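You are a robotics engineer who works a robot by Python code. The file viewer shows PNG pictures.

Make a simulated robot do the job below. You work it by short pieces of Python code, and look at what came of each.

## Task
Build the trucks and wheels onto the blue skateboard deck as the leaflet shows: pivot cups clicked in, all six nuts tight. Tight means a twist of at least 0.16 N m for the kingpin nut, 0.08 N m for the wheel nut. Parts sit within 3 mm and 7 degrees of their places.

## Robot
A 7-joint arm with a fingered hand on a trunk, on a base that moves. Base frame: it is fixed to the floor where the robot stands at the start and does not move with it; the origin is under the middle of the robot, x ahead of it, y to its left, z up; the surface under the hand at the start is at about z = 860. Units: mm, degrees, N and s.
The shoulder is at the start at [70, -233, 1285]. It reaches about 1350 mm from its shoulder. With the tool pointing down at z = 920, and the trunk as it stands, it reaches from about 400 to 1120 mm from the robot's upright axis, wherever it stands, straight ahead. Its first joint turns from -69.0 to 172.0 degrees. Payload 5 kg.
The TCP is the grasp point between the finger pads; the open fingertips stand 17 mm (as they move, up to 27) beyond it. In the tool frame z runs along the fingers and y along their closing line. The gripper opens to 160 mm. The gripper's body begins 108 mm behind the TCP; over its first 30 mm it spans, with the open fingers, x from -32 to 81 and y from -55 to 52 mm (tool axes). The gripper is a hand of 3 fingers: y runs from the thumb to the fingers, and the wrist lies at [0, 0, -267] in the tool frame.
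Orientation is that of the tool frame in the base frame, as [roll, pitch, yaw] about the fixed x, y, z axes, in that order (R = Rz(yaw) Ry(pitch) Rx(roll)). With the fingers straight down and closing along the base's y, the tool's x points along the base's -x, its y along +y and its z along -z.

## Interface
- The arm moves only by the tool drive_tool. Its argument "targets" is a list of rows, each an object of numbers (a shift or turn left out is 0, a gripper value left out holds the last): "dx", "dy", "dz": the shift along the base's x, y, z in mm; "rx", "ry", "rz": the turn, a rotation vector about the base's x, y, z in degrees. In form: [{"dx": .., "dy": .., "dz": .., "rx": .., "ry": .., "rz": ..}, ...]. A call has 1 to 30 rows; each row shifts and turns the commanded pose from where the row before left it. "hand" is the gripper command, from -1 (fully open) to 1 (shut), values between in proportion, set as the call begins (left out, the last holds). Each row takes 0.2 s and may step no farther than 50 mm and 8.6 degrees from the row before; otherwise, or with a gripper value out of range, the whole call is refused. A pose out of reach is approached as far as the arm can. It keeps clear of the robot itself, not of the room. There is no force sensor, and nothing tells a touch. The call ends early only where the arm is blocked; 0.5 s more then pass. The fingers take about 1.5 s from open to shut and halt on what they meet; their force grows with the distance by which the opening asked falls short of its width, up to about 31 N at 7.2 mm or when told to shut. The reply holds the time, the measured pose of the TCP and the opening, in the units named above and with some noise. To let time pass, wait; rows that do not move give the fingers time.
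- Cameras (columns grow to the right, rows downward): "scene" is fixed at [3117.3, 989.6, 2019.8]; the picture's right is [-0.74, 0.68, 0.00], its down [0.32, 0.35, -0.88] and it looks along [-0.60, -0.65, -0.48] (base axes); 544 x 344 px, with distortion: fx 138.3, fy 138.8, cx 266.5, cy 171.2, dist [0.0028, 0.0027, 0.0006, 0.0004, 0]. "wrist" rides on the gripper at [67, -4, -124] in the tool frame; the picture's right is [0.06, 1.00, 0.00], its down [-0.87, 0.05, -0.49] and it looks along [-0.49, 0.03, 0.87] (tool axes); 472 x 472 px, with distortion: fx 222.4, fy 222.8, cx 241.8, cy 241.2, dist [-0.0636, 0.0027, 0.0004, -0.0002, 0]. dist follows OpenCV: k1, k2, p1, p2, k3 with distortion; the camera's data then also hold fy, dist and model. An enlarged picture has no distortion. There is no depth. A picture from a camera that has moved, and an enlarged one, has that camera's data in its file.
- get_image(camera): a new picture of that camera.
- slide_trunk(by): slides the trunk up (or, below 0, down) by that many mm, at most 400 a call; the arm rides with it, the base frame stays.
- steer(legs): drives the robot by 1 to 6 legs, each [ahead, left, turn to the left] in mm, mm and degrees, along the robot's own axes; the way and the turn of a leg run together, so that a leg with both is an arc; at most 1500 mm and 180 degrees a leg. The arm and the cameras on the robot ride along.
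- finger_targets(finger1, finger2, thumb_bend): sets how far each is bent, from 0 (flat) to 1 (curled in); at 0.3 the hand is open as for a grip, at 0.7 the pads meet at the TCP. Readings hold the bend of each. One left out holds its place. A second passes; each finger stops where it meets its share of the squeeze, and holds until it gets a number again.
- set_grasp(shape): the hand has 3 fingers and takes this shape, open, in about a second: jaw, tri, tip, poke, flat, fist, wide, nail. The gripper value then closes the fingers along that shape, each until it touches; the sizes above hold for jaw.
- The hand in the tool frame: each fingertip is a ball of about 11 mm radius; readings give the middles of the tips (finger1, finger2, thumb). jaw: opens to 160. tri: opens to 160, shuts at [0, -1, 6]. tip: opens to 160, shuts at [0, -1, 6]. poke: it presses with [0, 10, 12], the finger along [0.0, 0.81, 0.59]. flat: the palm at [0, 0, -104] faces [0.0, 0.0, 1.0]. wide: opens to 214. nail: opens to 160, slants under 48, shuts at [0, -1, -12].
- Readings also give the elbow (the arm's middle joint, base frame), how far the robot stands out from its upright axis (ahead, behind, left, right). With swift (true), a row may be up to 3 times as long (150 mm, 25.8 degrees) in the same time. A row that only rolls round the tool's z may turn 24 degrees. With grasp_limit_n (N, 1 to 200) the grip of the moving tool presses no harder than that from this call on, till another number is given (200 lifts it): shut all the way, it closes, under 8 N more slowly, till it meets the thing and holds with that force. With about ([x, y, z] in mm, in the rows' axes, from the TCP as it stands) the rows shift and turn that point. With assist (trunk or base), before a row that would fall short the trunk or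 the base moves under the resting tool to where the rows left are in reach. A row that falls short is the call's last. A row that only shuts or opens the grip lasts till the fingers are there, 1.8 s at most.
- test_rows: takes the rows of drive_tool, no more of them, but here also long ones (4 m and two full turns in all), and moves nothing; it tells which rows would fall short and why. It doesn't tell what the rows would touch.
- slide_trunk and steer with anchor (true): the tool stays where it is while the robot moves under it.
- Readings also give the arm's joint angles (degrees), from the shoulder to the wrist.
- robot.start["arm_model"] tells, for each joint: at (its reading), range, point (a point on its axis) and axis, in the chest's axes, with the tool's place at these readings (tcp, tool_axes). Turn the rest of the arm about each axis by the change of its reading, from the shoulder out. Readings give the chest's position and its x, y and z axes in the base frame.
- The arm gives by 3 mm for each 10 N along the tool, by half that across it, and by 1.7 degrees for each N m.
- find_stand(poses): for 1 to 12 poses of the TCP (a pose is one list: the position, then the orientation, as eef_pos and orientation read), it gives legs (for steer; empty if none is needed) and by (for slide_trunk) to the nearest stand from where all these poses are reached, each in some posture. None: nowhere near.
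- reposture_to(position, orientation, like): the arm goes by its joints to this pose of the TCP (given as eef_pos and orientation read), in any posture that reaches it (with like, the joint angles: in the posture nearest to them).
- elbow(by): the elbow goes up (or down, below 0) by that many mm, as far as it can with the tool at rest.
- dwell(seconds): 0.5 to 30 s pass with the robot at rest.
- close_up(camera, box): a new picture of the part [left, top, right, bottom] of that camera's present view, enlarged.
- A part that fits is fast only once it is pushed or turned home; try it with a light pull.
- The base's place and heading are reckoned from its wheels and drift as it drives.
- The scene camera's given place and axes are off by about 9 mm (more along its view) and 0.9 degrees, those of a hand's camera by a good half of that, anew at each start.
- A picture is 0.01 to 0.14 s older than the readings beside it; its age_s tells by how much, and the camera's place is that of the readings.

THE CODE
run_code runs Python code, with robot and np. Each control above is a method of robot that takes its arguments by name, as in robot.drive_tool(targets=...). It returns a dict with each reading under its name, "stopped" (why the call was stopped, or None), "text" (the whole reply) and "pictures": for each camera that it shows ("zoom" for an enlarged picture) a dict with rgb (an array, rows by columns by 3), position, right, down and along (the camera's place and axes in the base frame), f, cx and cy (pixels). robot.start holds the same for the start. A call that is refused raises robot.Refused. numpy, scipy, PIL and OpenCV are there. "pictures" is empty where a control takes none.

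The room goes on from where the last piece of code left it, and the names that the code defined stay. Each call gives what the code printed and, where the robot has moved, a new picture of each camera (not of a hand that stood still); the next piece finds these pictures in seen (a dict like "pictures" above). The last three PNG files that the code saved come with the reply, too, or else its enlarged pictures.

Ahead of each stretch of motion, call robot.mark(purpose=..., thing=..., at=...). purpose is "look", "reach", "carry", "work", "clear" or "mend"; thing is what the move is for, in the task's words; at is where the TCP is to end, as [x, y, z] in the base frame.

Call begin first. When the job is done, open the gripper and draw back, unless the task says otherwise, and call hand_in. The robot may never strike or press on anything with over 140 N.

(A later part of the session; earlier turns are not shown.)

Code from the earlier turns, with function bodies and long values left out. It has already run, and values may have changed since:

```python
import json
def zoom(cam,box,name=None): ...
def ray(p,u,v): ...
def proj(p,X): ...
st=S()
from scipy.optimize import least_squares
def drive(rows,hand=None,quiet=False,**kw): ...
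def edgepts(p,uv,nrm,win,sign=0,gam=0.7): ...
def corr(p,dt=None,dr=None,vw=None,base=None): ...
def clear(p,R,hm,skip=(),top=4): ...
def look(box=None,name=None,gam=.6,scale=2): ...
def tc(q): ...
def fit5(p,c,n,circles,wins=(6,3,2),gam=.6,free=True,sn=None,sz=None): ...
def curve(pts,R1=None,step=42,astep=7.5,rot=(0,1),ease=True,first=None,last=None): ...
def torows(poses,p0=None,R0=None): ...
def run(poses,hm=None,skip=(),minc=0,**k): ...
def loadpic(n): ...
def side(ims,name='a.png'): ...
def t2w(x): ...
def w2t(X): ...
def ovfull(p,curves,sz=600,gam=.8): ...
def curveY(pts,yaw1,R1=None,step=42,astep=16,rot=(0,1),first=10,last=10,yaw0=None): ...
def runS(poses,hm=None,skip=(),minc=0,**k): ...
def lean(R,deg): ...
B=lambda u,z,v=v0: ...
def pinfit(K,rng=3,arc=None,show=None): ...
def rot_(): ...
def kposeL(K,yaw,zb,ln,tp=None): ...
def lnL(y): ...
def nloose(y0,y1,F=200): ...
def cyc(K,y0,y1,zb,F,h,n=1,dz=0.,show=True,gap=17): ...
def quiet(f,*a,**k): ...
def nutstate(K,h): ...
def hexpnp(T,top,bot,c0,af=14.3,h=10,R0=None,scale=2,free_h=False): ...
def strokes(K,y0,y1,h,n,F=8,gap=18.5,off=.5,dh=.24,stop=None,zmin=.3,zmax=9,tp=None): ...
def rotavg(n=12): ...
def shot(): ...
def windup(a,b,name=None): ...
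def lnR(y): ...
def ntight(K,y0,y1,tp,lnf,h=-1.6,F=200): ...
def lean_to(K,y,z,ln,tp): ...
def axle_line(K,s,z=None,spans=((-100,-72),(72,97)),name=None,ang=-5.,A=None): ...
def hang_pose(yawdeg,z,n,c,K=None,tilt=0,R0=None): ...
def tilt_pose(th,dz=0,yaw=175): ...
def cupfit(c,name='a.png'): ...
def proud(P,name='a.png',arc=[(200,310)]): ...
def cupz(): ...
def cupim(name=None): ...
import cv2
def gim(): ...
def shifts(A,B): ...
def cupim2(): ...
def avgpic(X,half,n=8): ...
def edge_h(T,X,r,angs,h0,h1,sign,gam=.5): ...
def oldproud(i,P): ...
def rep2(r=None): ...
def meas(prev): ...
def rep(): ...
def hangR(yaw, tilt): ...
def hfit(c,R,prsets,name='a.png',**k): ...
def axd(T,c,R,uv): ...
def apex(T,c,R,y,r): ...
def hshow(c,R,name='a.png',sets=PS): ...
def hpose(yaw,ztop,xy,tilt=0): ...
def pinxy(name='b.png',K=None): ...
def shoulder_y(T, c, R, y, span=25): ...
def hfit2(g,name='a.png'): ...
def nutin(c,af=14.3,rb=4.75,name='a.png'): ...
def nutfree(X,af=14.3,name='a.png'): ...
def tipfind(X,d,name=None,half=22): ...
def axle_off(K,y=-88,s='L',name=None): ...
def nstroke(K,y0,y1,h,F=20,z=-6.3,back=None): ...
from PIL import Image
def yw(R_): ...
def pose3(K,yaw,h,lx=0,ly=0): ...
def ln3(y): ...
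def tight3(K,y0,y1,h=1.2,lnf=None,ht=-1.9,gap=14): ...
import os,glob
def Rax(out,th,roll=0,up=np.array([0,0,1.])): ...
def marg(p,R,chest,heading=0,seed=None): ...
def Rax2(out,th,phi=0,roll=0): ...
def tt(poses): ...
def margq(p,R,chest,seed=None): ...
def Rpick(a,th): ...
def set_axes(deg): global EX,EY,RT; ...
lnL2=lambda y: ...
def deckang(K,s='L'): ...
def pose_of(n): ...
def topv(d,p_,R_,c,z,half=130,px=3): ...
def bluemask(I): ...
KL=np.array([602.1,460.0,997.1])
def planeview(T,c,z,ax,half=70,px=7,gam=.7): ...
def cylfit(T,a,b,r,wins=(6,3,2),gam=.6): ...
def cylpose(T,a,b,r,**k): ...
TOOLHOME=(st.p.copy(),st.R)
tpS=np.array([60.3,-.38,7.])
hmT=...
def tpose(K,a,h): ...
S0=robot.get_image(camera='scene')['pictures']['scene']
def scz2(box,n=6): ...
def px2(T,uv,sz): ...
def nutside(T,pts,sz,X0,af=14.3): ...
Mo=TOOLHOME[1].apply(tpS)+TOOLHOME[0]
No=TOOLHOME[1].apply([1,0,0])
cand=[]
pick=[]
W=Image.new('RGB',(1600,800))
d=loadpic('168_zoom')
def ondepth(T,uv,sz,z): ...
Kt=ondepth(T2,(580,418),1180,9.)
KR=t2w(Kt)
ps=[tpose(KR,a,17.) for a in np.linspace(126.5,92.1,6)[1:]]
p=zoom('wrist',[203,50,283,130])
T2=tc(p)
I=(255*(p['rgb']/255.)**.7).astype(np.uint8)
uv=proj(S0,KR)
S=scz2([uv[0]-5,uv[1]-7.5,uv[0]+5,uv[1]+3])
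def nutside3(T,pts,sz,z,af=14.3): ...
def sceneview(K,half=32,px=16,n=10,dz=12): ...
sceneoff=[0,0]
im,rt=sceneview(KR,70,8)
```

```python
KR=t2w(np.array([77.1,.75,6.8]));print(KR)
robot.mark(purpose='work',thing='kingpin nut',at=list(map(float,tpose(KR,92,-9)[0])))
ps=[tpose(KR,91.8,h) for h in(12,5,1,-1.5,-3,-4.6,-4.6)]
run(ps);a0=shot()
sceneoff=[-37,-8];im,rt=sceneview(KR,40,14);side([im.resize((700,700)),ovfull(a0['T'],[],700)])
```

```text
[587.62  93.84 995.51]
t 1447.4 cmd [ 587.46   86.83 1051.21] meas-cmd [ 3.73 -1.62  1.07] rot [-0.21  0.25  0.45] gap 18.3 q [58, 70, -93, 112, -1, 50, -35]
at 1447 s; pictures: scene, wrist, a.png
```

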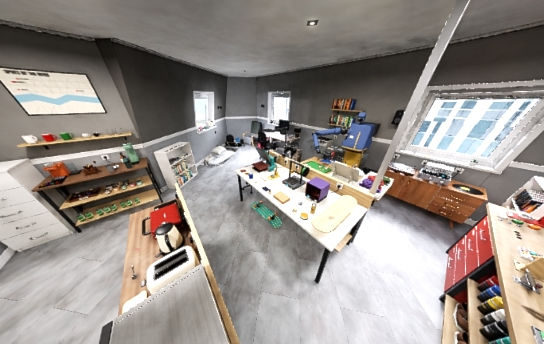

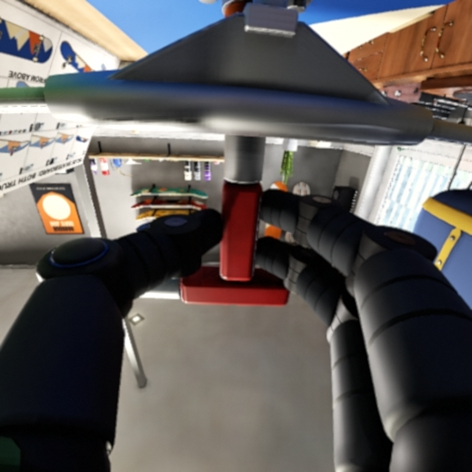

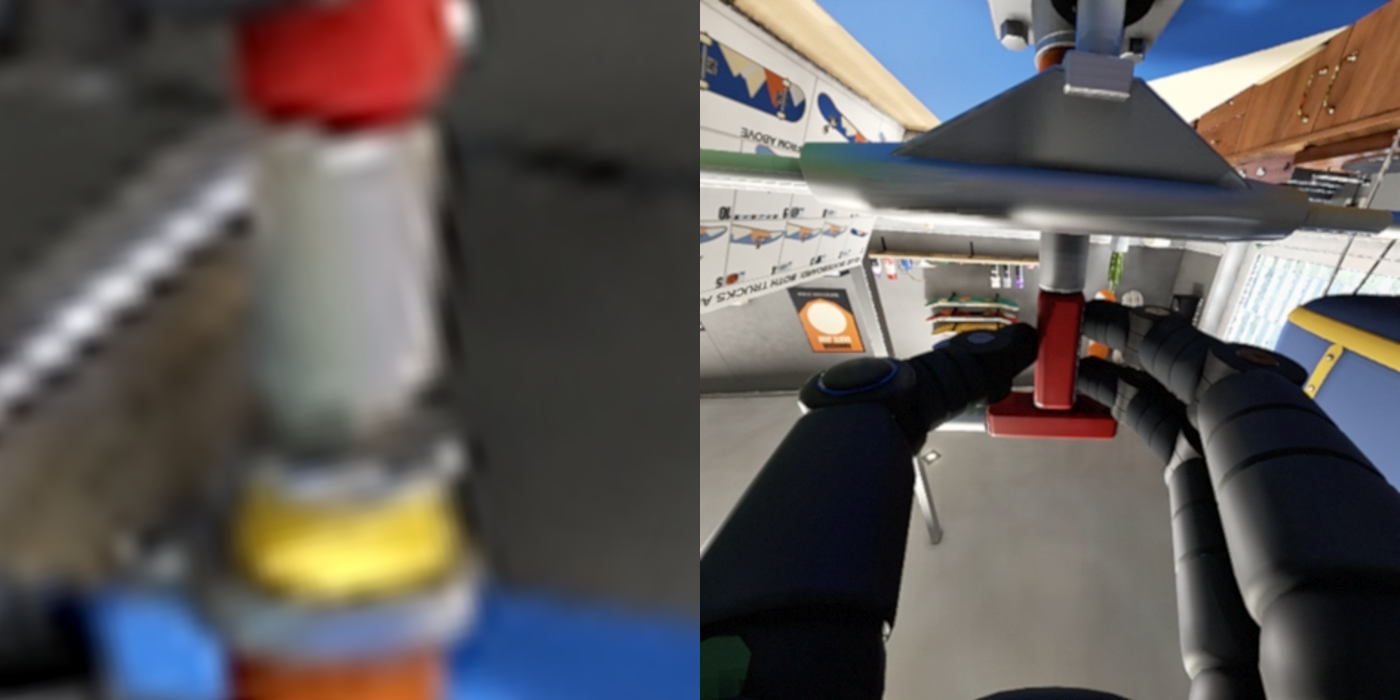

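```python
ps=[tpose(KR,91.8,h) for h in(-6.3,-8,-9.2,-9.2)]
run(ps);a1=shot()
def shiftv(a,b,box_,name=None):
    """picture shift of a region between two full shots"""
    x0,y0,x1,y1=box_;g=[cv2.cvtColor(s['T']['rgb'],cv2.COLOR_RGB2GRAY).astype(np.float32) for s in(a,b)];m=np.zeros((472,472),np.uint8);m[y0:y1,x0:x1]=1
    wm=np.eye(2,3,dtype=np.float32);cc,wm=cv2.findTransformECC(g[0],g[1],wm,cv2.MOTION_TRANSLATION,(3,100,1e-6),m,3);return wm[:,2].round(2),round(cc,3)
print('tool in hand',shiftv(a0,a1,(180,255,300,310)))
im,rt=sceneview(KR,40,14);side([im.resize((700,700)),ovfull(a1['T'],[],700)])
```

```text
t 1448.3 cmd [ 587.46   86.83 1046.61] meas-cmd [ 2.67 -2.3   0.8 ] rot [-0.24  0.18  0.54] gap 18.2 q [58, 70, -93, 112, -1, 50, -36] 
tool in hand (array([-0.  , -0.01], dtype=float32), 0.999)
at 1448 s; pictures: scene, wrist, a.png
```

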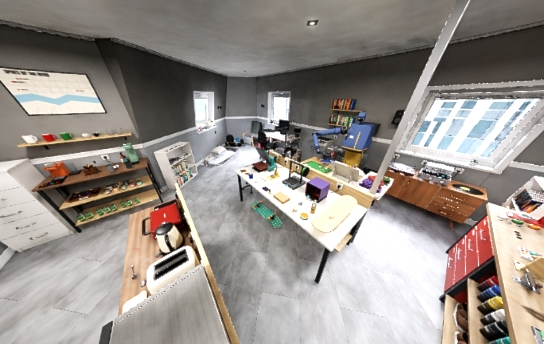

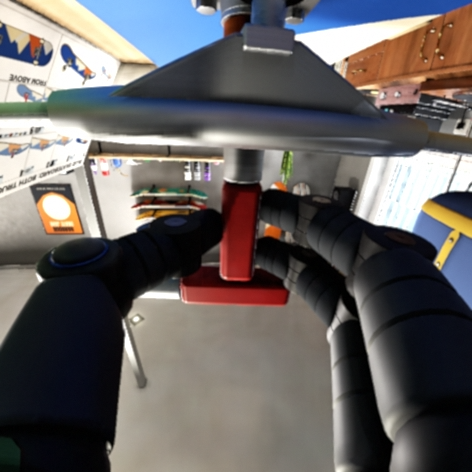

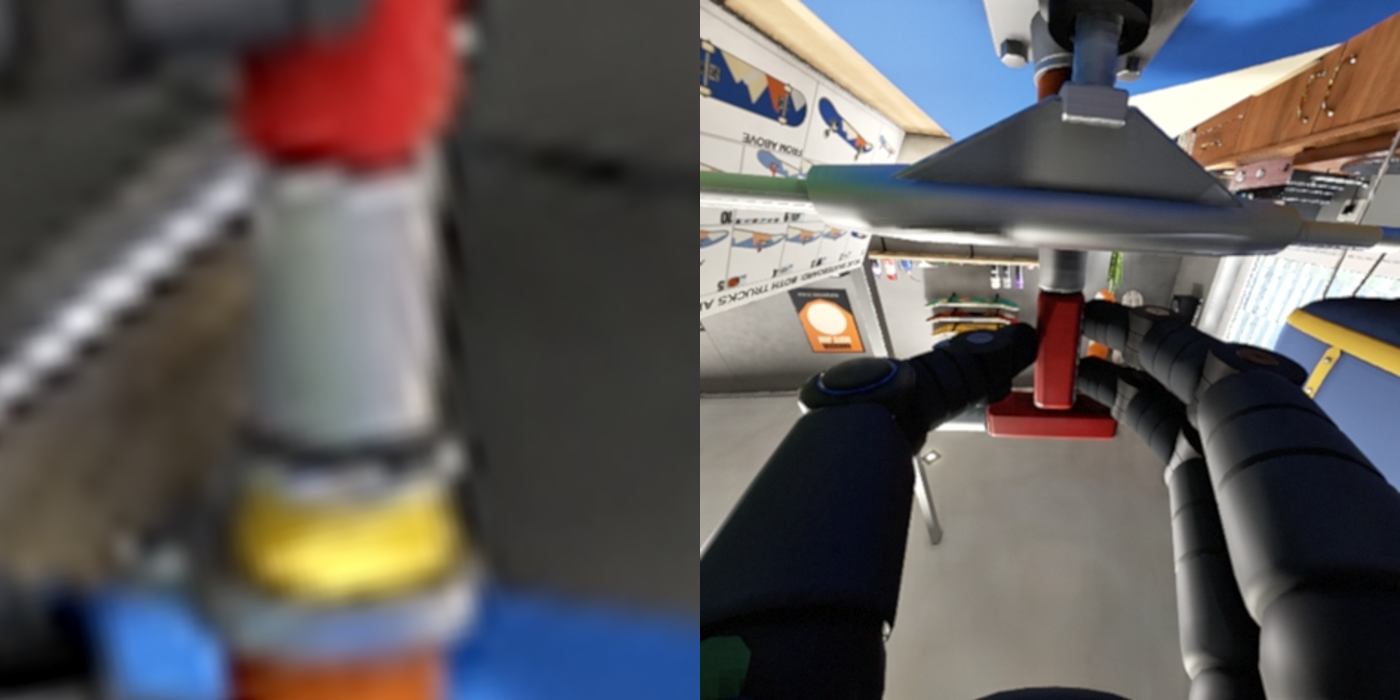

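```python
def barends(s):
    T=s['T'];I=T['rgb'].astype(float);red=I[...,0]-1.0*np.maximum(I[...,1],I[...,2]);o=[]
    out=[]
    for u in(195,275):
        col=red[255:320,u-3:u+4].mean(1);m=col>.5*col.max();idx=np.where(m)[0];j=idx.max();e=j+(col[j]-.5*col.max())/(col[j]-col[j+1]);out.append(255+e)
    return np.round(out,2)
def tighten(K,a,h,steps,base,stop=.75,amin=55):
    for da in steps:
        a-=da;drive(torows([tpose(K,a,h)])+[dict(dz=0)],quiet=True);look();s=shot();lag=rot_()[2]-base
        print('a %.1f lag %.2f'%(a,lag),rot_(),np.round(st.R.inv().apply(st.m-st.p),1),'bar',barends(s),st.last['fingertips'][2],st.last['clock'])
        if lag>stop or a<amin or abs(np.diff(barends(s))[0]-np.diff(barends(a1))[0])>2.5: break
    return a,s
print(barends(a1),np.round(st.R.inv().apply(st.m-st.p),1))
aR,s=tighten(KR,91.8,-9.2,[7,4,4,4,4],.45)
ovfull(s['T'],[],700).save('a.png')
```

```text
[292.43 296.44] [-0.8 -2.6 -2.4]
a 84.8 lag 0.01 [-0.07  0.07  0.46] [ 0.3 -2.6 -3.2] bar [291.03 297.5 ] [0.0, -19.6, 5.0] 1448.9
a 80.8 lag 0.30 [-0.06  0.22  0.75] [-0.8 -3.3 -3.3] bar [288.75 298.95] [0.0, -19.6, 5.0] 1449.5
at 1450 s; pictures: scene, wrist, a.png
```

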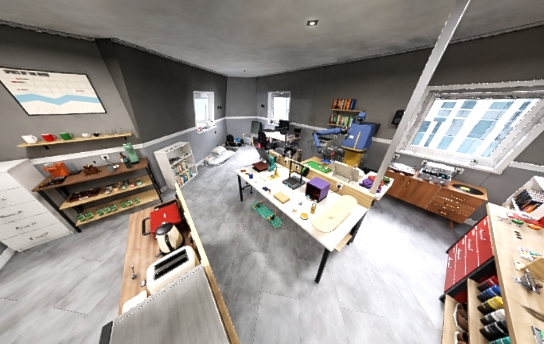

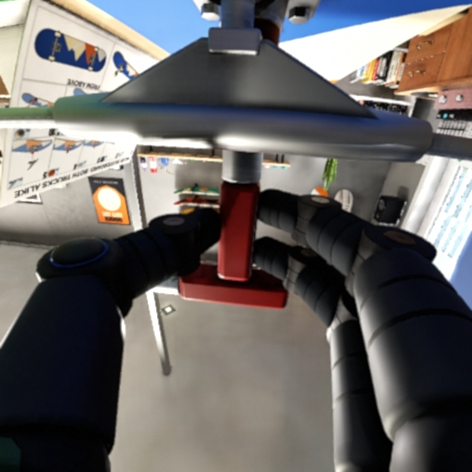

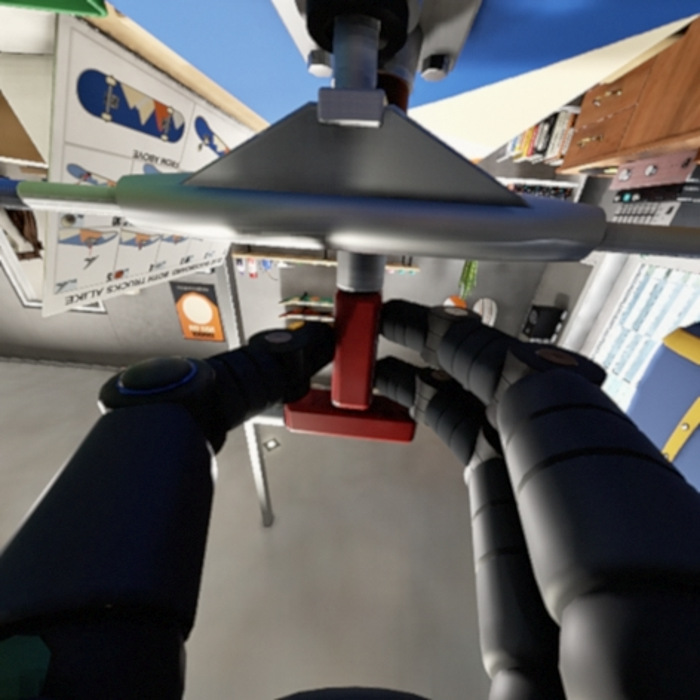

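```python
def beta(s): return np.degrees(np.arctan((np.diff(barends(s))[0]-4.01)/.865/60.5))
def tighten(K,a,h,steps,base,bmax=15,stop=.75):
    for da in steps:
        a-=da;drive(torows([tpose(K,a,h)])+[dict(dz=0)],quiet=True);look();s=shot();lag=rot_()[2]-base
        print('a %.1f lag %.2f twist %.1f'%(a,lag,beta(s)),rot_(),np.round(st.R.inv().apply(st.m-st.p),1),st.last['fingertips'],st.last['clock'])
        if lag>stop or beta(s)>bmax: break
    return a,s
aR,s=tighten(KR,aR,-9.2,[4,4,4,4],.45,13.5)
ovfull(s['T'],[],700).save('a.png')
```

```text
a 76.8 lag 0.30 twist 8.1 [-0.16  0.49  0.75] [-0.6 -2.5 -1.3] [[14.4, 16.9, 4.8], [-15.3, 17.5, 4.9], [-0.2, -20.9, 4.9]] 1450.1
a 72.8 lag 0.26 twist 9.4 [-0.19  0.46  0.71] [-0.2 -3.1 -0.5] [[14.4, 16.9, 4.8], [-15.3, 17.1, 4.8], [-0.2, -20.9, 4.9]] 1450.8
a 68.8 lag 0.37 twist 10.2 [0.01 0.45 0.82] [-1.3 -2.6 -2.2] [[14.4, 16.9, 4.8], [-15.3, 17.1, 4.8], [-0.2, -20.9, 4.9]] 1451.4
a 64.8 lag 0.47 twist 10.9 [-0.05  0.23  0.92] [-0.4 -2.9 -1.8] [[14.4, 16.9, 4.8], [-15.3, 17.1, 4.8], [-0.2, -20.9, 4.9]] 1451.9
at 1452 s; pictures: scene, wrist, a.png
```

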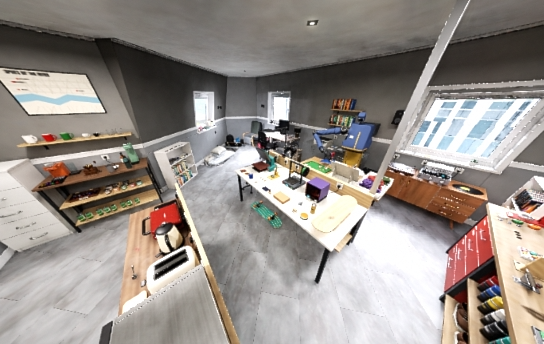

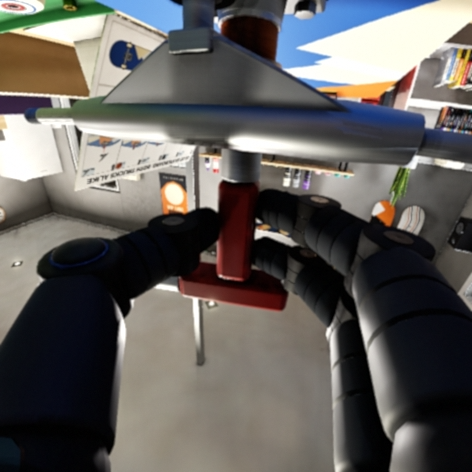

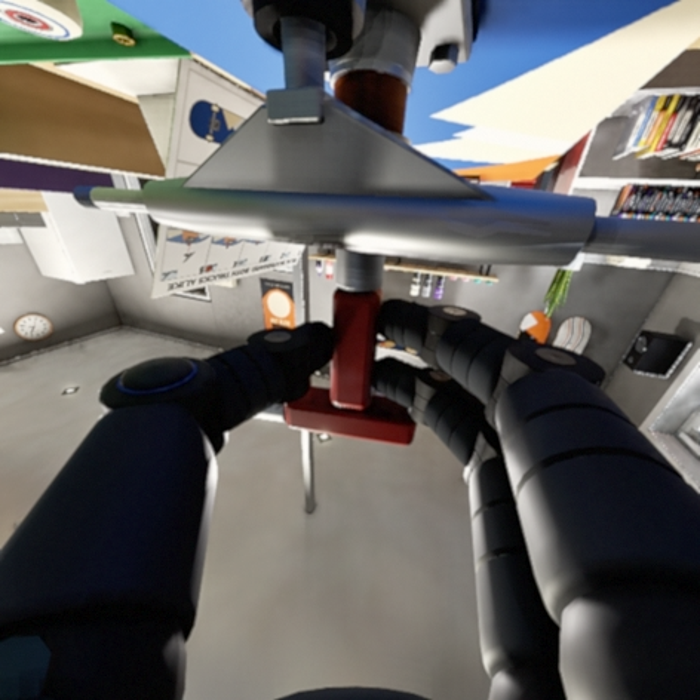

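```python
print(clear(*tpose(KR,52,-9.2),hmT,['kingR','stackR'],3))
aR,s=tighten(KR,aR,-9.2,[6,6],.45,14.5)
ovfull(s['T'],[],700).save('a.png');print(st.last['joint angles'])
```

```text
[(12.3, 'hringR', 'part'), (15.7, 'hbodyR', 'part'), (17.7, 'hmidR', 'part')]
a 58.8 lag 0.49 twist 11.6 [-0.08  0.53  0.94] [-1.  -2.5 -0.8] [[14.4, 16.9, 4.8], [-14.6, 16.9, 3.5], [-0.3, -21.7, 6.4]] 1452.5
a 52.8 lag 0.53 twist 11.9 [0.12 0.18 0.98] [ 0.  -3.6 -1.1] [[14.4, 16.9, 4.8], [-14.6, 16.9, 3.5], [-1.1, -21.1, 5.6]] 1453.1
[42.9, 74.8, -94.2, 129.1, 28.7, 9.5, -39.4]
at 1453 s; pictures: scene, wrist, a.png
```

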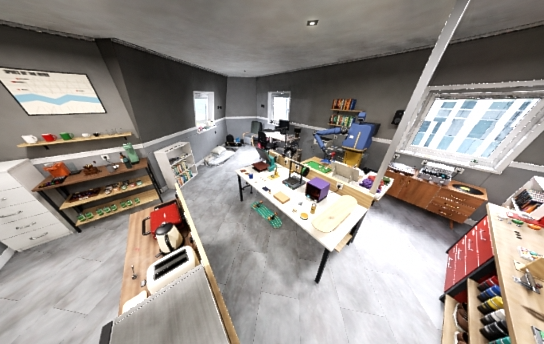

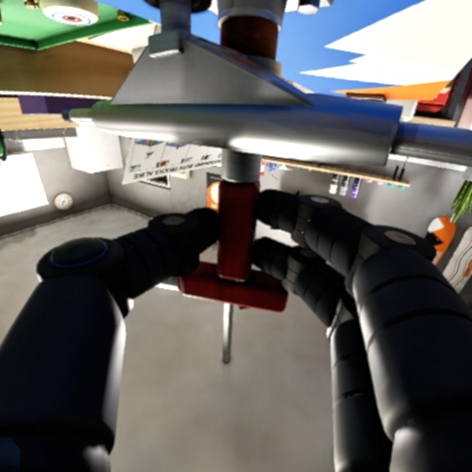

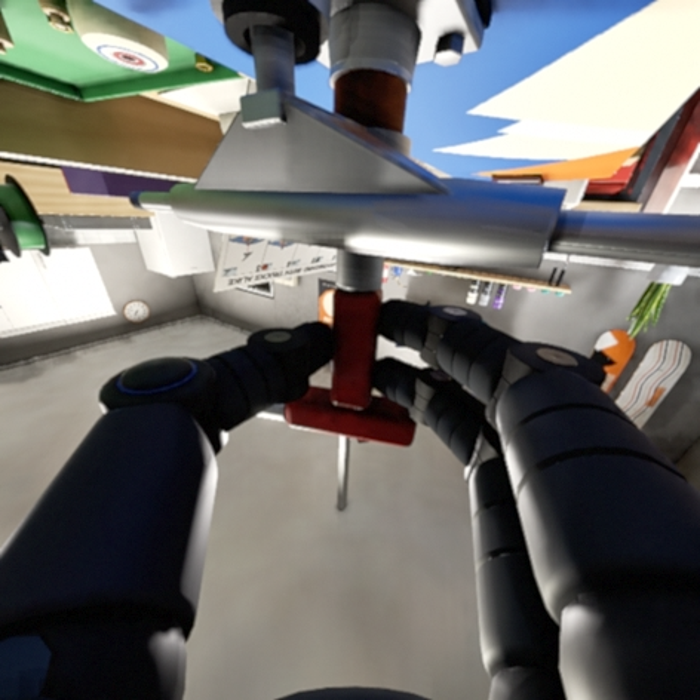

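```python
Xn=np.array([593.,93.,995.3]);cand=[]
for f in glob.glob('pics/*_zoom.json')+glob.glob('pics/*_wrist.json'):
    n=int(os.path.basename(f).split('_')[0]);d=json.load(open(f));d={k:(np.array(v) if isinstance(v,list) else v) for k,v in d.items()};v=d['position']-Xn;L=np.linalg.norm(v)
    if L<600 and v[2]/L>.3 and -v@d['along']>30:
        uv=proj(d,Xn)
        if 15<uv[0]<457 and 15<uv[1]<457: cand.append((n,d['f']/L,f[5:-5]))
cand.sort();big=[c for c in cand if c[1]>5];print([c[0] for c in big][-60:]);last=big[-1][0];print([(c[0],round(c[1],1)) for c in cand if c[0]>2700][-120:])
```

```text
[2704, 2706, 2712, 2714, 2720, 2722, 2728, 2730, 2736, 2738, 2744, 2746, 2752, 2754, 2761, 2763, 2769, 2771, 2777, 2779, 2785, 2787, 2793, 2795, 2801, 2803, 2809, 2811, 2817, 2819, 2825, 2827, 2833, 2835, 2842, 2844, 2850, 2852, 2858, 2860, 2866, 2868, 2875, 2877, 2900, 2902, 2906, 2910, 2915, 2918, 2922, 2927, 2930, 2934, 2939, 2942, 2946, 2951, 2954, 2958]
[(2803, np.float64(13.8)), (2805, np.float64(1.5)), (2807, np.float64(1.5)), (2808, np.float64(1.5)), (2809, np.float64(13.7)), (2810, np.float64(1.5)), (2811, np.float64(13.7)), (2813, np.float64(1.5)), (2815, np.float64(1.5)), (2816, np.float64(1.5)), (2817, np.float64(13.8)), (2818, np.float64(1.5)), (2819, np.float64(13.8)), (2821, np.float64(1.5)), (2823, np.float64(1.5)), (2824, np.float64(1.5)), (2825, np.float64(13.8)), (2826, np.float64(1.5)), (2827, np.float64(13.8)), (2829, np.float64(1.5)), (2831, np.float64(1.5)), (2832, np.float64(1.5)), (2833, np.float64(13.7)), (2834, np.float64(1.5)), (2835, np.float64(13.7)), (2836, np.float64(1.5)), (2838, np.float64(1.5)), (2840, np.float64(1.5)), (2841, np.float64(1.5)), (2842, np.float64(13.7)), (2843, np.float64(1.5)), (2844, np.float64(13.7)), (2846, np.float64(1.5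)), (2848, np.float64(1.5)), (2849, np.float64(1.5)), (2850, np.float64(13.7)), (2851, np.float64(1.5)), (2852, np.float64(13.7)), (2854, np.float64(1.5)), (2856, np.float64(1.5)), (2857, np.float64(1.5)), (2858, np.float64(13.9)), (2859, np.float64(1.5)), (2860, np.float64(13.9)), (2862, np.float64(1.5)), (2864, np.float64(1.5)), (2865, np.float64(1.5)), (2866, np.float64(13.9)), (2867, np.float64(1.5)), (2868, np.float64(13.9)), (2869, np.float64(1.5)), (2871, np.float64(1.5)), (2873, np.float64(1.5)), (2874, np.float64(1.5)), (2875, np.float64(13.8)), (2876, np.float64(1.5)), (2877, np.float64(13.8)), (2878, np.float64(1.5)), (2881, np.float64(1.3)), (2886, np.float64(1.7)), (2887, np.float64(1.7)), (2888, np.float64(1.7)), (2889, np.float64(1.7)), (2890, np.float64(1.7)), (2891, np.float64(1.7)), (2892, np.float64(1.7)), (2893, np.float64(1.7)), (2894, np.float64(1.7)), (2895, np.float64(1.7)), (2896, np.float64(1.7)), (2897, np.float64(1.7)), (2898, np.float64(1.7)), (2899, np.float64(1.7)), (2900, np.float64(15.3)), (2901, np.float64(1.7)), (2902, np.float64(15.3)), (2903, np.float64(1.7)), (2905, np.float64(1.7)), (2906, np.float64(15.2)), (2907, np.float64(1.4)), (2909, np.float64(1.7)), (2910, np.float64(15.2)), (2911, np.float64(1.4)), (2912, np.float64(1.7)), (2914, np.float64(1.7)), (2915, np.float64(15.4)), (2917, np.float64(1.7)), (2918, np.float64(15.0)), (2919, np.float64(1.3)), (2921, np.float64(1.7)), (2922, np.float64(15.2)), (2923, np.float64(1.4)), (2924, np.float64(1.7)), (2926, np.float64(1.7)), (2927, np.float64(15.3)), (2929, np.float64(1.7)), (2930, np.float64(15.0)), (2931, np.float64(1.3)), (2933, np.float64(1.7)), (2934, np.float64(15.3)), (2935, np.float64(1.4)), (2936, np.float64(1.7)), (2938, np.float64(1.7)), (2939, np.float64(15.4)), (2941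, np.float64(1.7)), (2942, np.float64(15.0)), (2943, np.float64(1.3)), (2945, np.float64(1.7)), (2946, np.float64(15.3)), (2947, np.float64(1.4)), (2948, np.float64(1.7)), (2950, np.float64(1.7)), (2951, np.float64(15.4)), (2953, np.float64(1.7)), (2954, np.float64(15.1)), (2955, np.float64(1.4)), (2957, np.float64(1.7)), (2958, np.float64(15.3)), (2959, np.float64(1.4)), (2960, np.float64(1.7))]
at 1453 s; pictures: none, as the robot has not moved
```

```python
def rect_w(d,c,z,half=14,px=12):
    d=corr(d);g=np.arange(-half,half,1/px);U,V=np.meshgrid(g,g);P=np.c_[c[0]+U.ravel(),c[1]-V.ravel(),np.full(U.size,z)]
    uv=proj(d,P).astype(np.float32).reshape(len(g),len(g),2);return Image.fromarray((255*(cv2.remap(d['rgb'],uv[...,0],uv[...,1],cv2.INTER_CUBIC)/255.)**.6).astype(np.uint8))
side([rect_w(loadpic('%d_zoom'%n),Xn,995.3) for n in(2922,2934,2946,2954,2958)]);print([c[2] for c in cand if c[0]>2958])
```

```text
['2959_zoom', '2960_wrist']
at 1453 s; pictures: a.png
```

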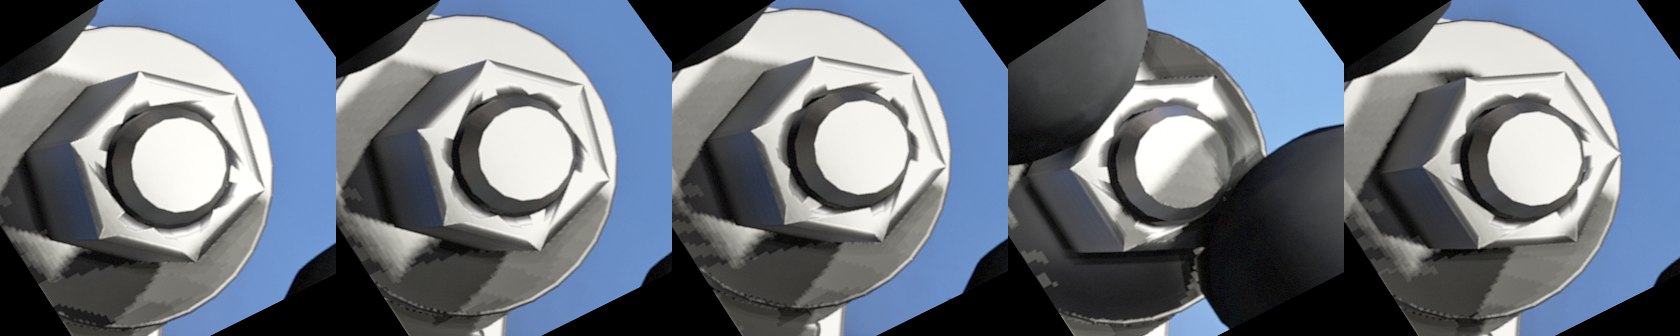

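```python
aR,s=tighten(KR,aR,-9.2,[-7,-6.5],.45,99,9)
robot.mark(purpose='clear',thing='kingpin nut',at=list(map(float,tpose(KR,aR,20)[0])))
ps=[tpose(KR,aR,h) for h in(-6,-1,7,16,22,22)];run(ps);s=shot();print(beta(s))
p=zoom('wrist',[203,45,283,125]);T2=tc(p);I=(255*(p['rgb']/255.)**.7).astype(np.uint8);Image.fromarray(I).resize((1180,1180),Image.BICUBIC).save('a.png')
```

```text
a 59.8 lag -0.29 twist 6.7 [0.1  0.25 0.16] [-1.  -3.7 -1.1] [[14.7, 18.1, 5.1], [-15.4, 17.9, 5.1], [-0.5, -20.5, 5.4]] 1453.8
a 66.3 lag -0.08 twist 3.3 [0.09 0.26 0.37] [-1.2 -3.5 -0.8] [[15.0, 18.5, 5.4], [-14.4, 19.2, 5.5], [-0.3, -19.5, 3.8]] 1454.5
t 1456.1 cmd [ 584.45   87.58 1077.81] meas-cmd [ 3.22 -1.98  1.79] rot [0.22 0.31 0.26] gap 18.8 q [48, 77, -91, 126, 17, 22, -33] 
3.5536701760674947
at 1456 s; pictures: scene, wrist, a.png
```

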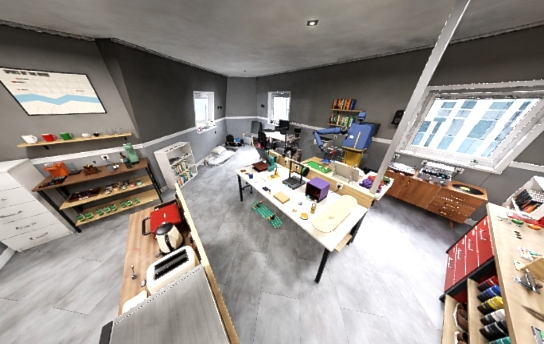

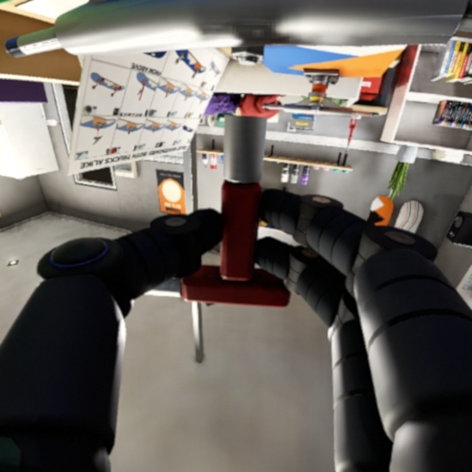

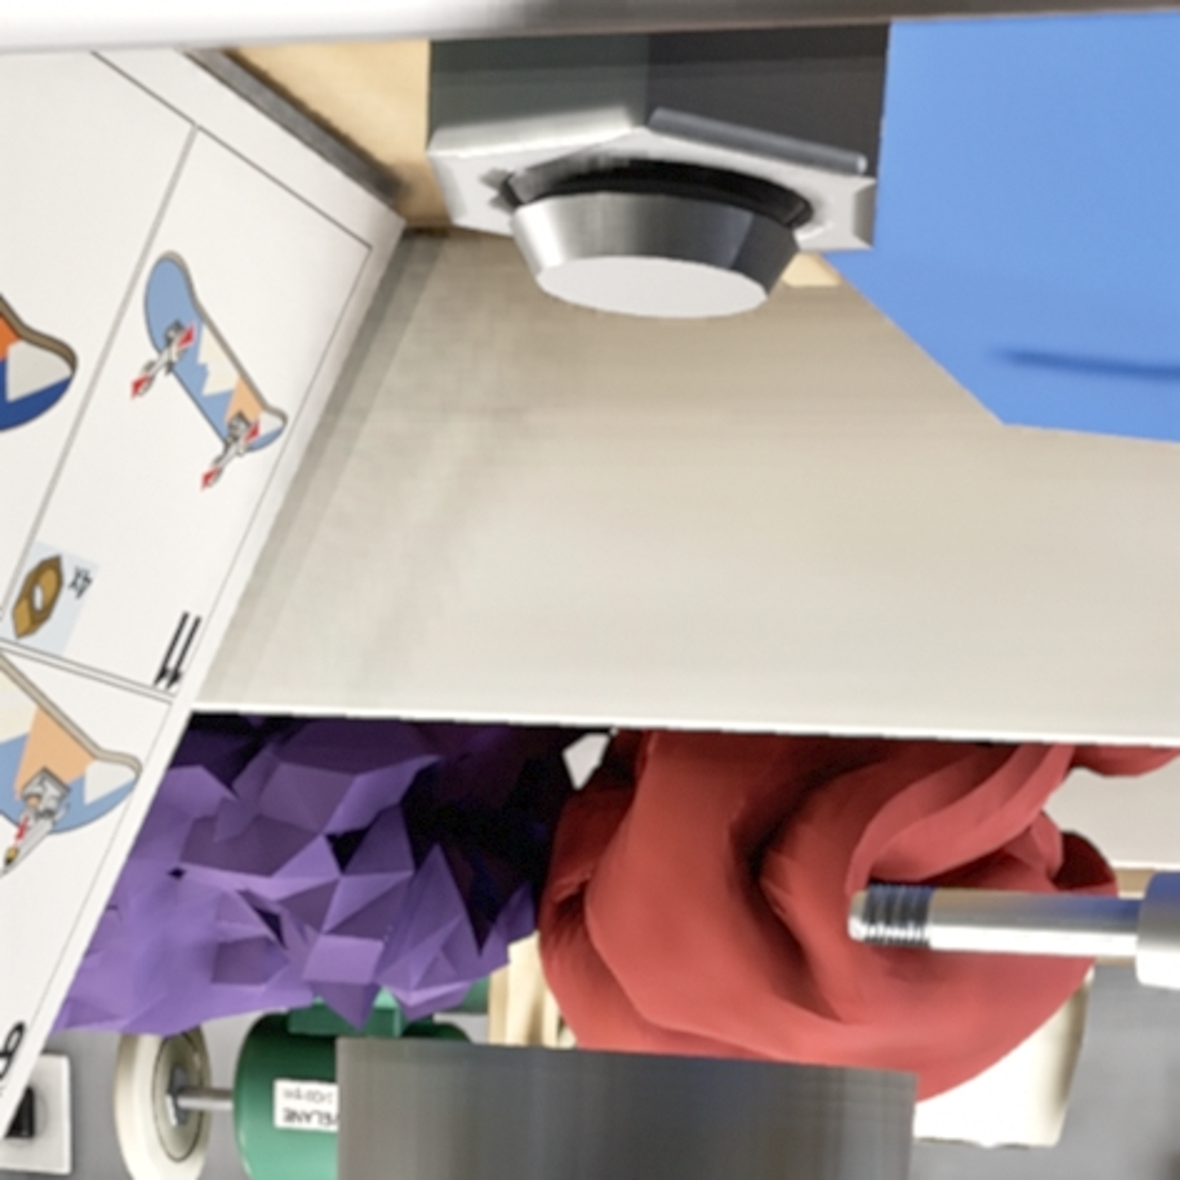

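```python
v=nutside3(T2,[(430,100),(648,70),(886,80)],1180,6.8);print(v,'right flats',(aR-v[1]+30)%60,st.last['clock']);FLATS=[('R',st.last['clock'],(aR-v[1]+30)%60)]
KLs=KL+[0,0,-1.6]+np.r_[(KR-[587.26,90.5,0])[:2]*.5,0]
P1=tpose(KLs,133,17)
robot.mark(purpose='carry',thing='T-tool',at=list(map(float,P1[0])))
ps=curve([st.p+[3,15,28],[600,220,1118],[606,400,1105],P1[0]+[0,0,6],P1[0]],P1[1],step=45,astep=8.2,rot=(.08,.9),first=12,last=6)
run(ps+[ps[-1]],hmT,['toolstem','toolbar'],minc=5)
p=zoom('wrist',[193,20,303,130]);T2=tc(p);I=(255*(p['rgb']/255.)**.7).astype(np.uint8);Image.fromarray(I).resize((1180,1180),Image.BICUBIC).save('a.png')
```

```text
[-1.78 -4.39  8.11] right flats 40.69034688623107 1456.1
clear [(14.7, 'kingL', 'part', 12), (24.4, 'kingR', 'part', 0), (24.7, 'hbodyL', 'part', 12)] 14
t 1459.2 cmd [ 606.77  456.29 1072.8 ] meas-cmd [ 3.33 -1.24  1.43] rot [-0.04  0.13  0.52] gap 18.4 q [74, 23, -100, 87, -19, 66, -38]
at 1459 s; pictures: scene, wrist, a.png
```

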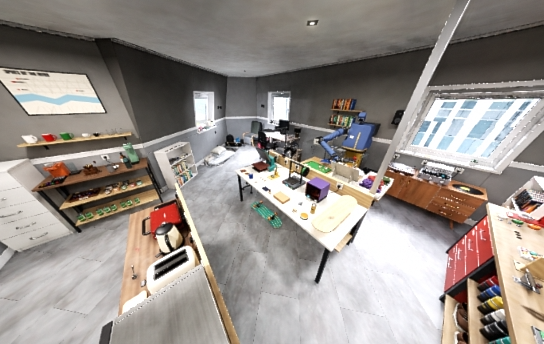

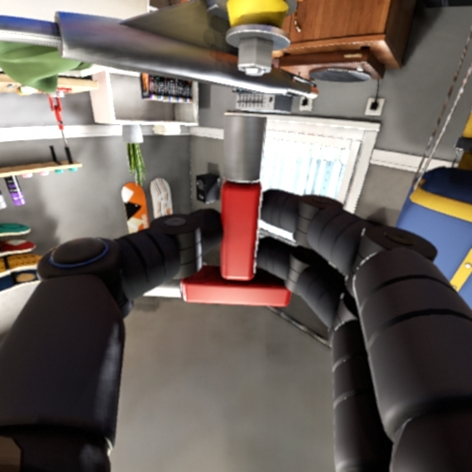

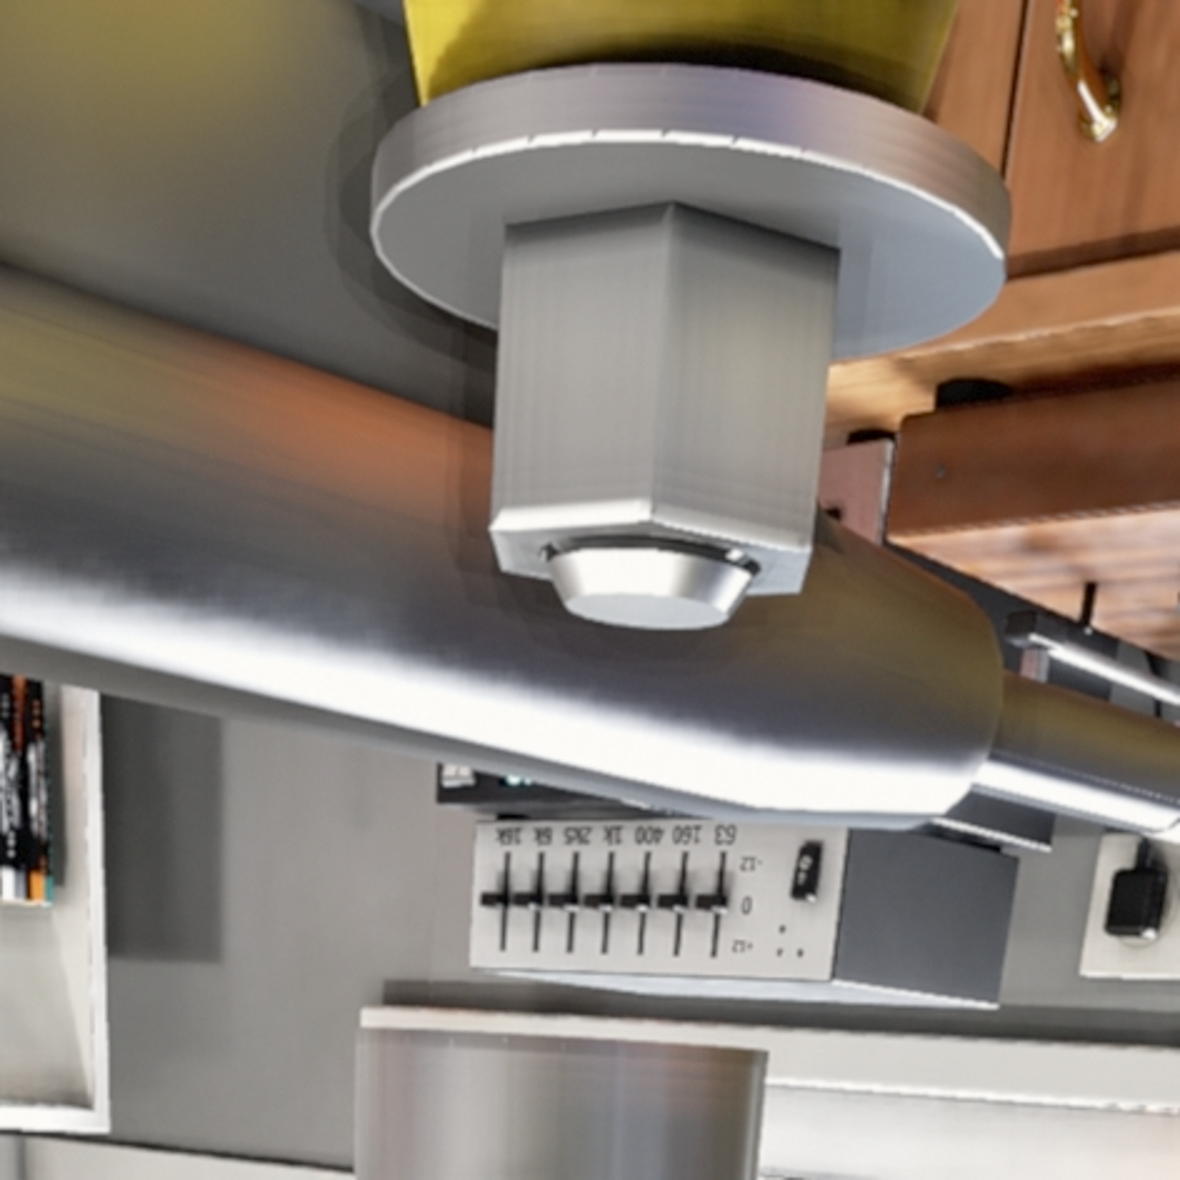

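```python
def edgept(T,A,B,sz,win=4,gam=.7):
    uv=np.linspace(px2(T,A,sz),px2(T,B,sz),24);t=uv[-1]-uv[0];t/=np.linalg.norm(t);nr=np.tile([t[1],-t[0]],(24,1));E,ok=edgepts(T,uv,nr,win,0,gam);d=np.median(((E-uv)*nr).sum(1)[ok])
    return (uv.mean(0)+nr[0]*d+.5)*sz/T['rgb'].shape[1]-.5
pts=[edgept(T2,(505,250),(493,500),1180),edgept(T2,(669,230),(650,490),1180,3),edgept(T2,(837,270),(815,520),1180)];print(np.round(pts,1))
for z in(5,7,9): print(z,nutside3(T2,pts,1180,z),ondepth(T2,(647,611),1180,z))
sl,sr=edgept(T2,(357,1050),(355,1170),1180),edgept(T2,(767,1065),(758,1170),1180);a_,b_=ondepth(T2,sl,1180,7),ondepth(T2,sr,1180,7);print(a_,b_,(a_+b_)/2,b_[1]-a_[1],beta(shot()))
p=zoom('wrist',[205,100,290,200]);T3=tc(p);o2,c2=cylpose(T3,[33,0,7],[58,0,7],21.2/2);print(np.round(o2,2).tolist());ovfull(T3,c2).save('a.png')
```

```text
[[496.9 374.9]
 [660.6 360.1]
 [825.7 395. ]]
5 [ 1.42 -3.19  8.19] [78.31  1.49  5.  ]
7 [ 1.48 -3.19  8.32] [78.63  1.55  7.  ]
9 [ 1.55 -3.19  8.46] [78.95  1.62  9.  ]
[ 56.95 -11.63   7.  ] [58.1   9.58  7.  ] [57.52 -1.02  7.  ] 21.21134387448282 4.120433439072854
[[33.0, -0.25, 12.32], [45.5, -0.39, 8.36], [58.0, -0.54, 4.4]]
at 1459 s; pictures: a.png
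```

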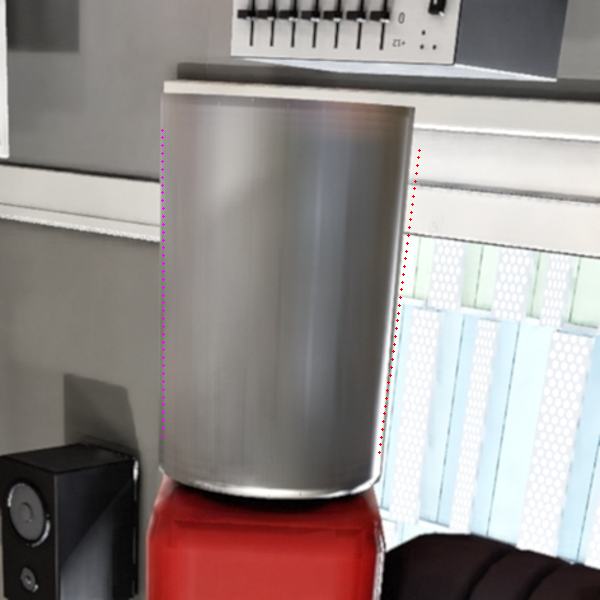

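```python
ns=sorted([int(os.path.basename(f).split('_')[0]) for f in glob.glob('pics/*_zoom.json')])
for n in ns[-8:]: d=loadpic('%d_zoom'%n);print(n,round(d['f']),np.round(d['position']),end='; ')
TR_=[tc(loadpic('%d_zoom'%n)) for n in ns[-8:] if abs(loadpic('%d_zoom'%n)['f']-T2['f']*110/80)<120 and loadpic('%d_zoom'%n)['position'][1]<100][-1]
pr=[edgept(TR_,(430,50),(429,140),1180),np.array((648,70)),edgept(TR_,(889,35),(880,160),1180)];print(pr,nutside3(TR_,pr,1180,6.8))
for T_,c0 in((TR_,ondepth(TR_,(652,286),1180,6.8)),(T2,ondepth(T2,(647,611),1180,4))):
    g=fit5(T_,c0,np.array([-1.,0,0]),[(3.8,0,None,0)],wins=(3,2,1.5),free=False,sz=30);print(g['c'],g['res'])
```

```text
4365 180 [514. -17. 980.]; 4369 180 [527. -24. 981.]; 4372 180 [541. -30. 981.]; 4376 180 [ 541.  -30. 1012.]; 4377 1173 [ 541.  -30. 1012.]; 4382 832 [ 698.  367. 1007.]; 4384 180 [ 698.  367. 1007.]; 4385 1008 [ 698.  367. 1007.]; [array([427.2 ,  94.97]), array([648,  70]), array([883.93,  97.46])] [-1.88 -3.69  8.14]
[82.5  -1.89  6.72] 0.6151123965857532
[78.1   1.4   3.82] 0.2840447386252739
at 1459 s; pictures: none, as the robot has not moved
```

```python
FLATS.append(('L',1459,46.2))
KLs=t2w(np.array([78.1,1.42,3.8]));tpS=np.array([60.8,-1.0,7.]);print(KLs)
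robot.mark(purpose='work',thing='kingpin nut',at=list(map(float,tpose(KLs,132,-9)[0])))
ps=[tpose(KLs,132.2,h) for h in(12,6,2,1.5,1.5)];run(ps)
p=zoom('wrist',[208,55,288,135]);T2=tc(p);I=(255*(p['rgb']/255.)**.7).astype(np.uint8);Image.fromarray(I).resize((1180,1180),Image.BICUBIC).save('a.png')
g=fit5(T2,w2t(KLs),np.array([-1.,0,0]),[(3.8,0,None,0)],wins=(5,3,2,1.5),free=False,sz=30);print(g['c'],g['res'],w2t(KLs))
```

```text
[603.14 458.1  994.7 ]
t 1460.2 cmd [ 607.11  452.24 1057.  ] meas-cmd [ 2.12 -0.54  1.06] rot [-0.05  0.09  0.31] gap 18.4 q [73, 24, -100, 87, -18, 65, -39] 
[ 61.09  -2.49 -30.92] 3.1945568574142422 [62.3 -1.   7. ]
at 1460 s; pictures: scene, wrist, a.png
```

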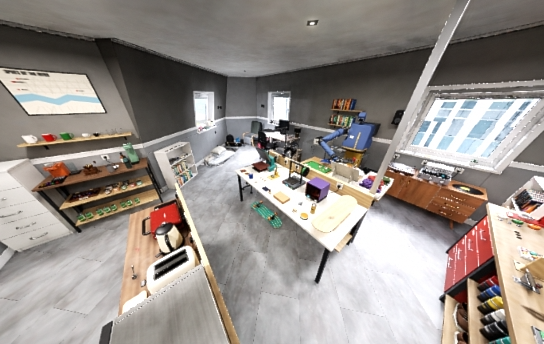

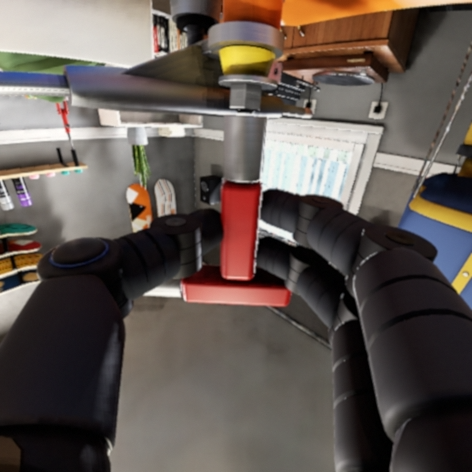

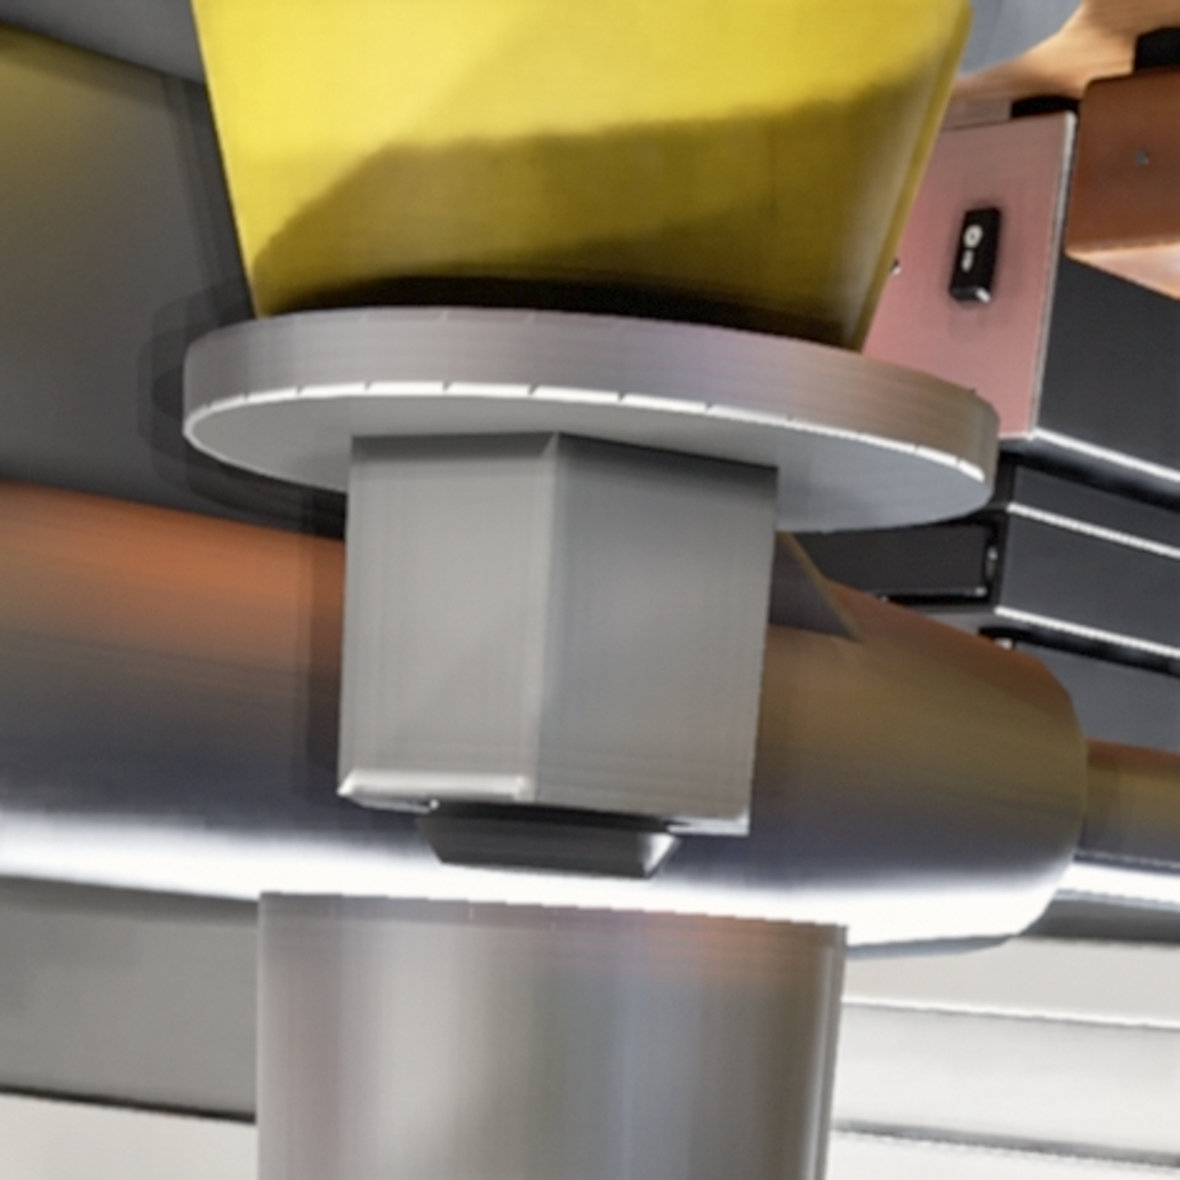

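```python
pts=[edgept(T2,(351,460),(340,760),1180),edgept(T2,(556,460),(536,760),1180,3),edgept(T2,(777,490),(753,800),1180)]
v=nutside3(T2,pts,1180,7.);print(v);dz_=(8.13-v[2])/.067;print('depth',7+dz_)
KLs=t2w(np.array([62.3,v[0],7+.6*np.clip(dz_,-1.5,1.5)]))
ps=[tpose(KLs,132.2,h) for h in(.5,-1.5,-3,-4.8,-4.8)];run(ps);a0=shot()
p=zoom('wrist',[208,55,288,135]);T2=tc(p);I=(255*(p['rgb']/255.)**.7).astype(np.uint8);Image.fromarray(I).resize((800,800),Image.BICUBIC).save('a.png')
```

```text
[-1.45 -4.17  8.13]
depth 7.066825395151814
t 1462.2 cmd [ 607.41  452.57 1050.7 ] meas-cmd [ 4.2  -1.67  0.72] rot [0.15 0.13 0.29] gap 18.4 q [72, 23, -100, 86, -18, 66, -39]
at 1462 s; pictures: scene, wrist, a.png
```

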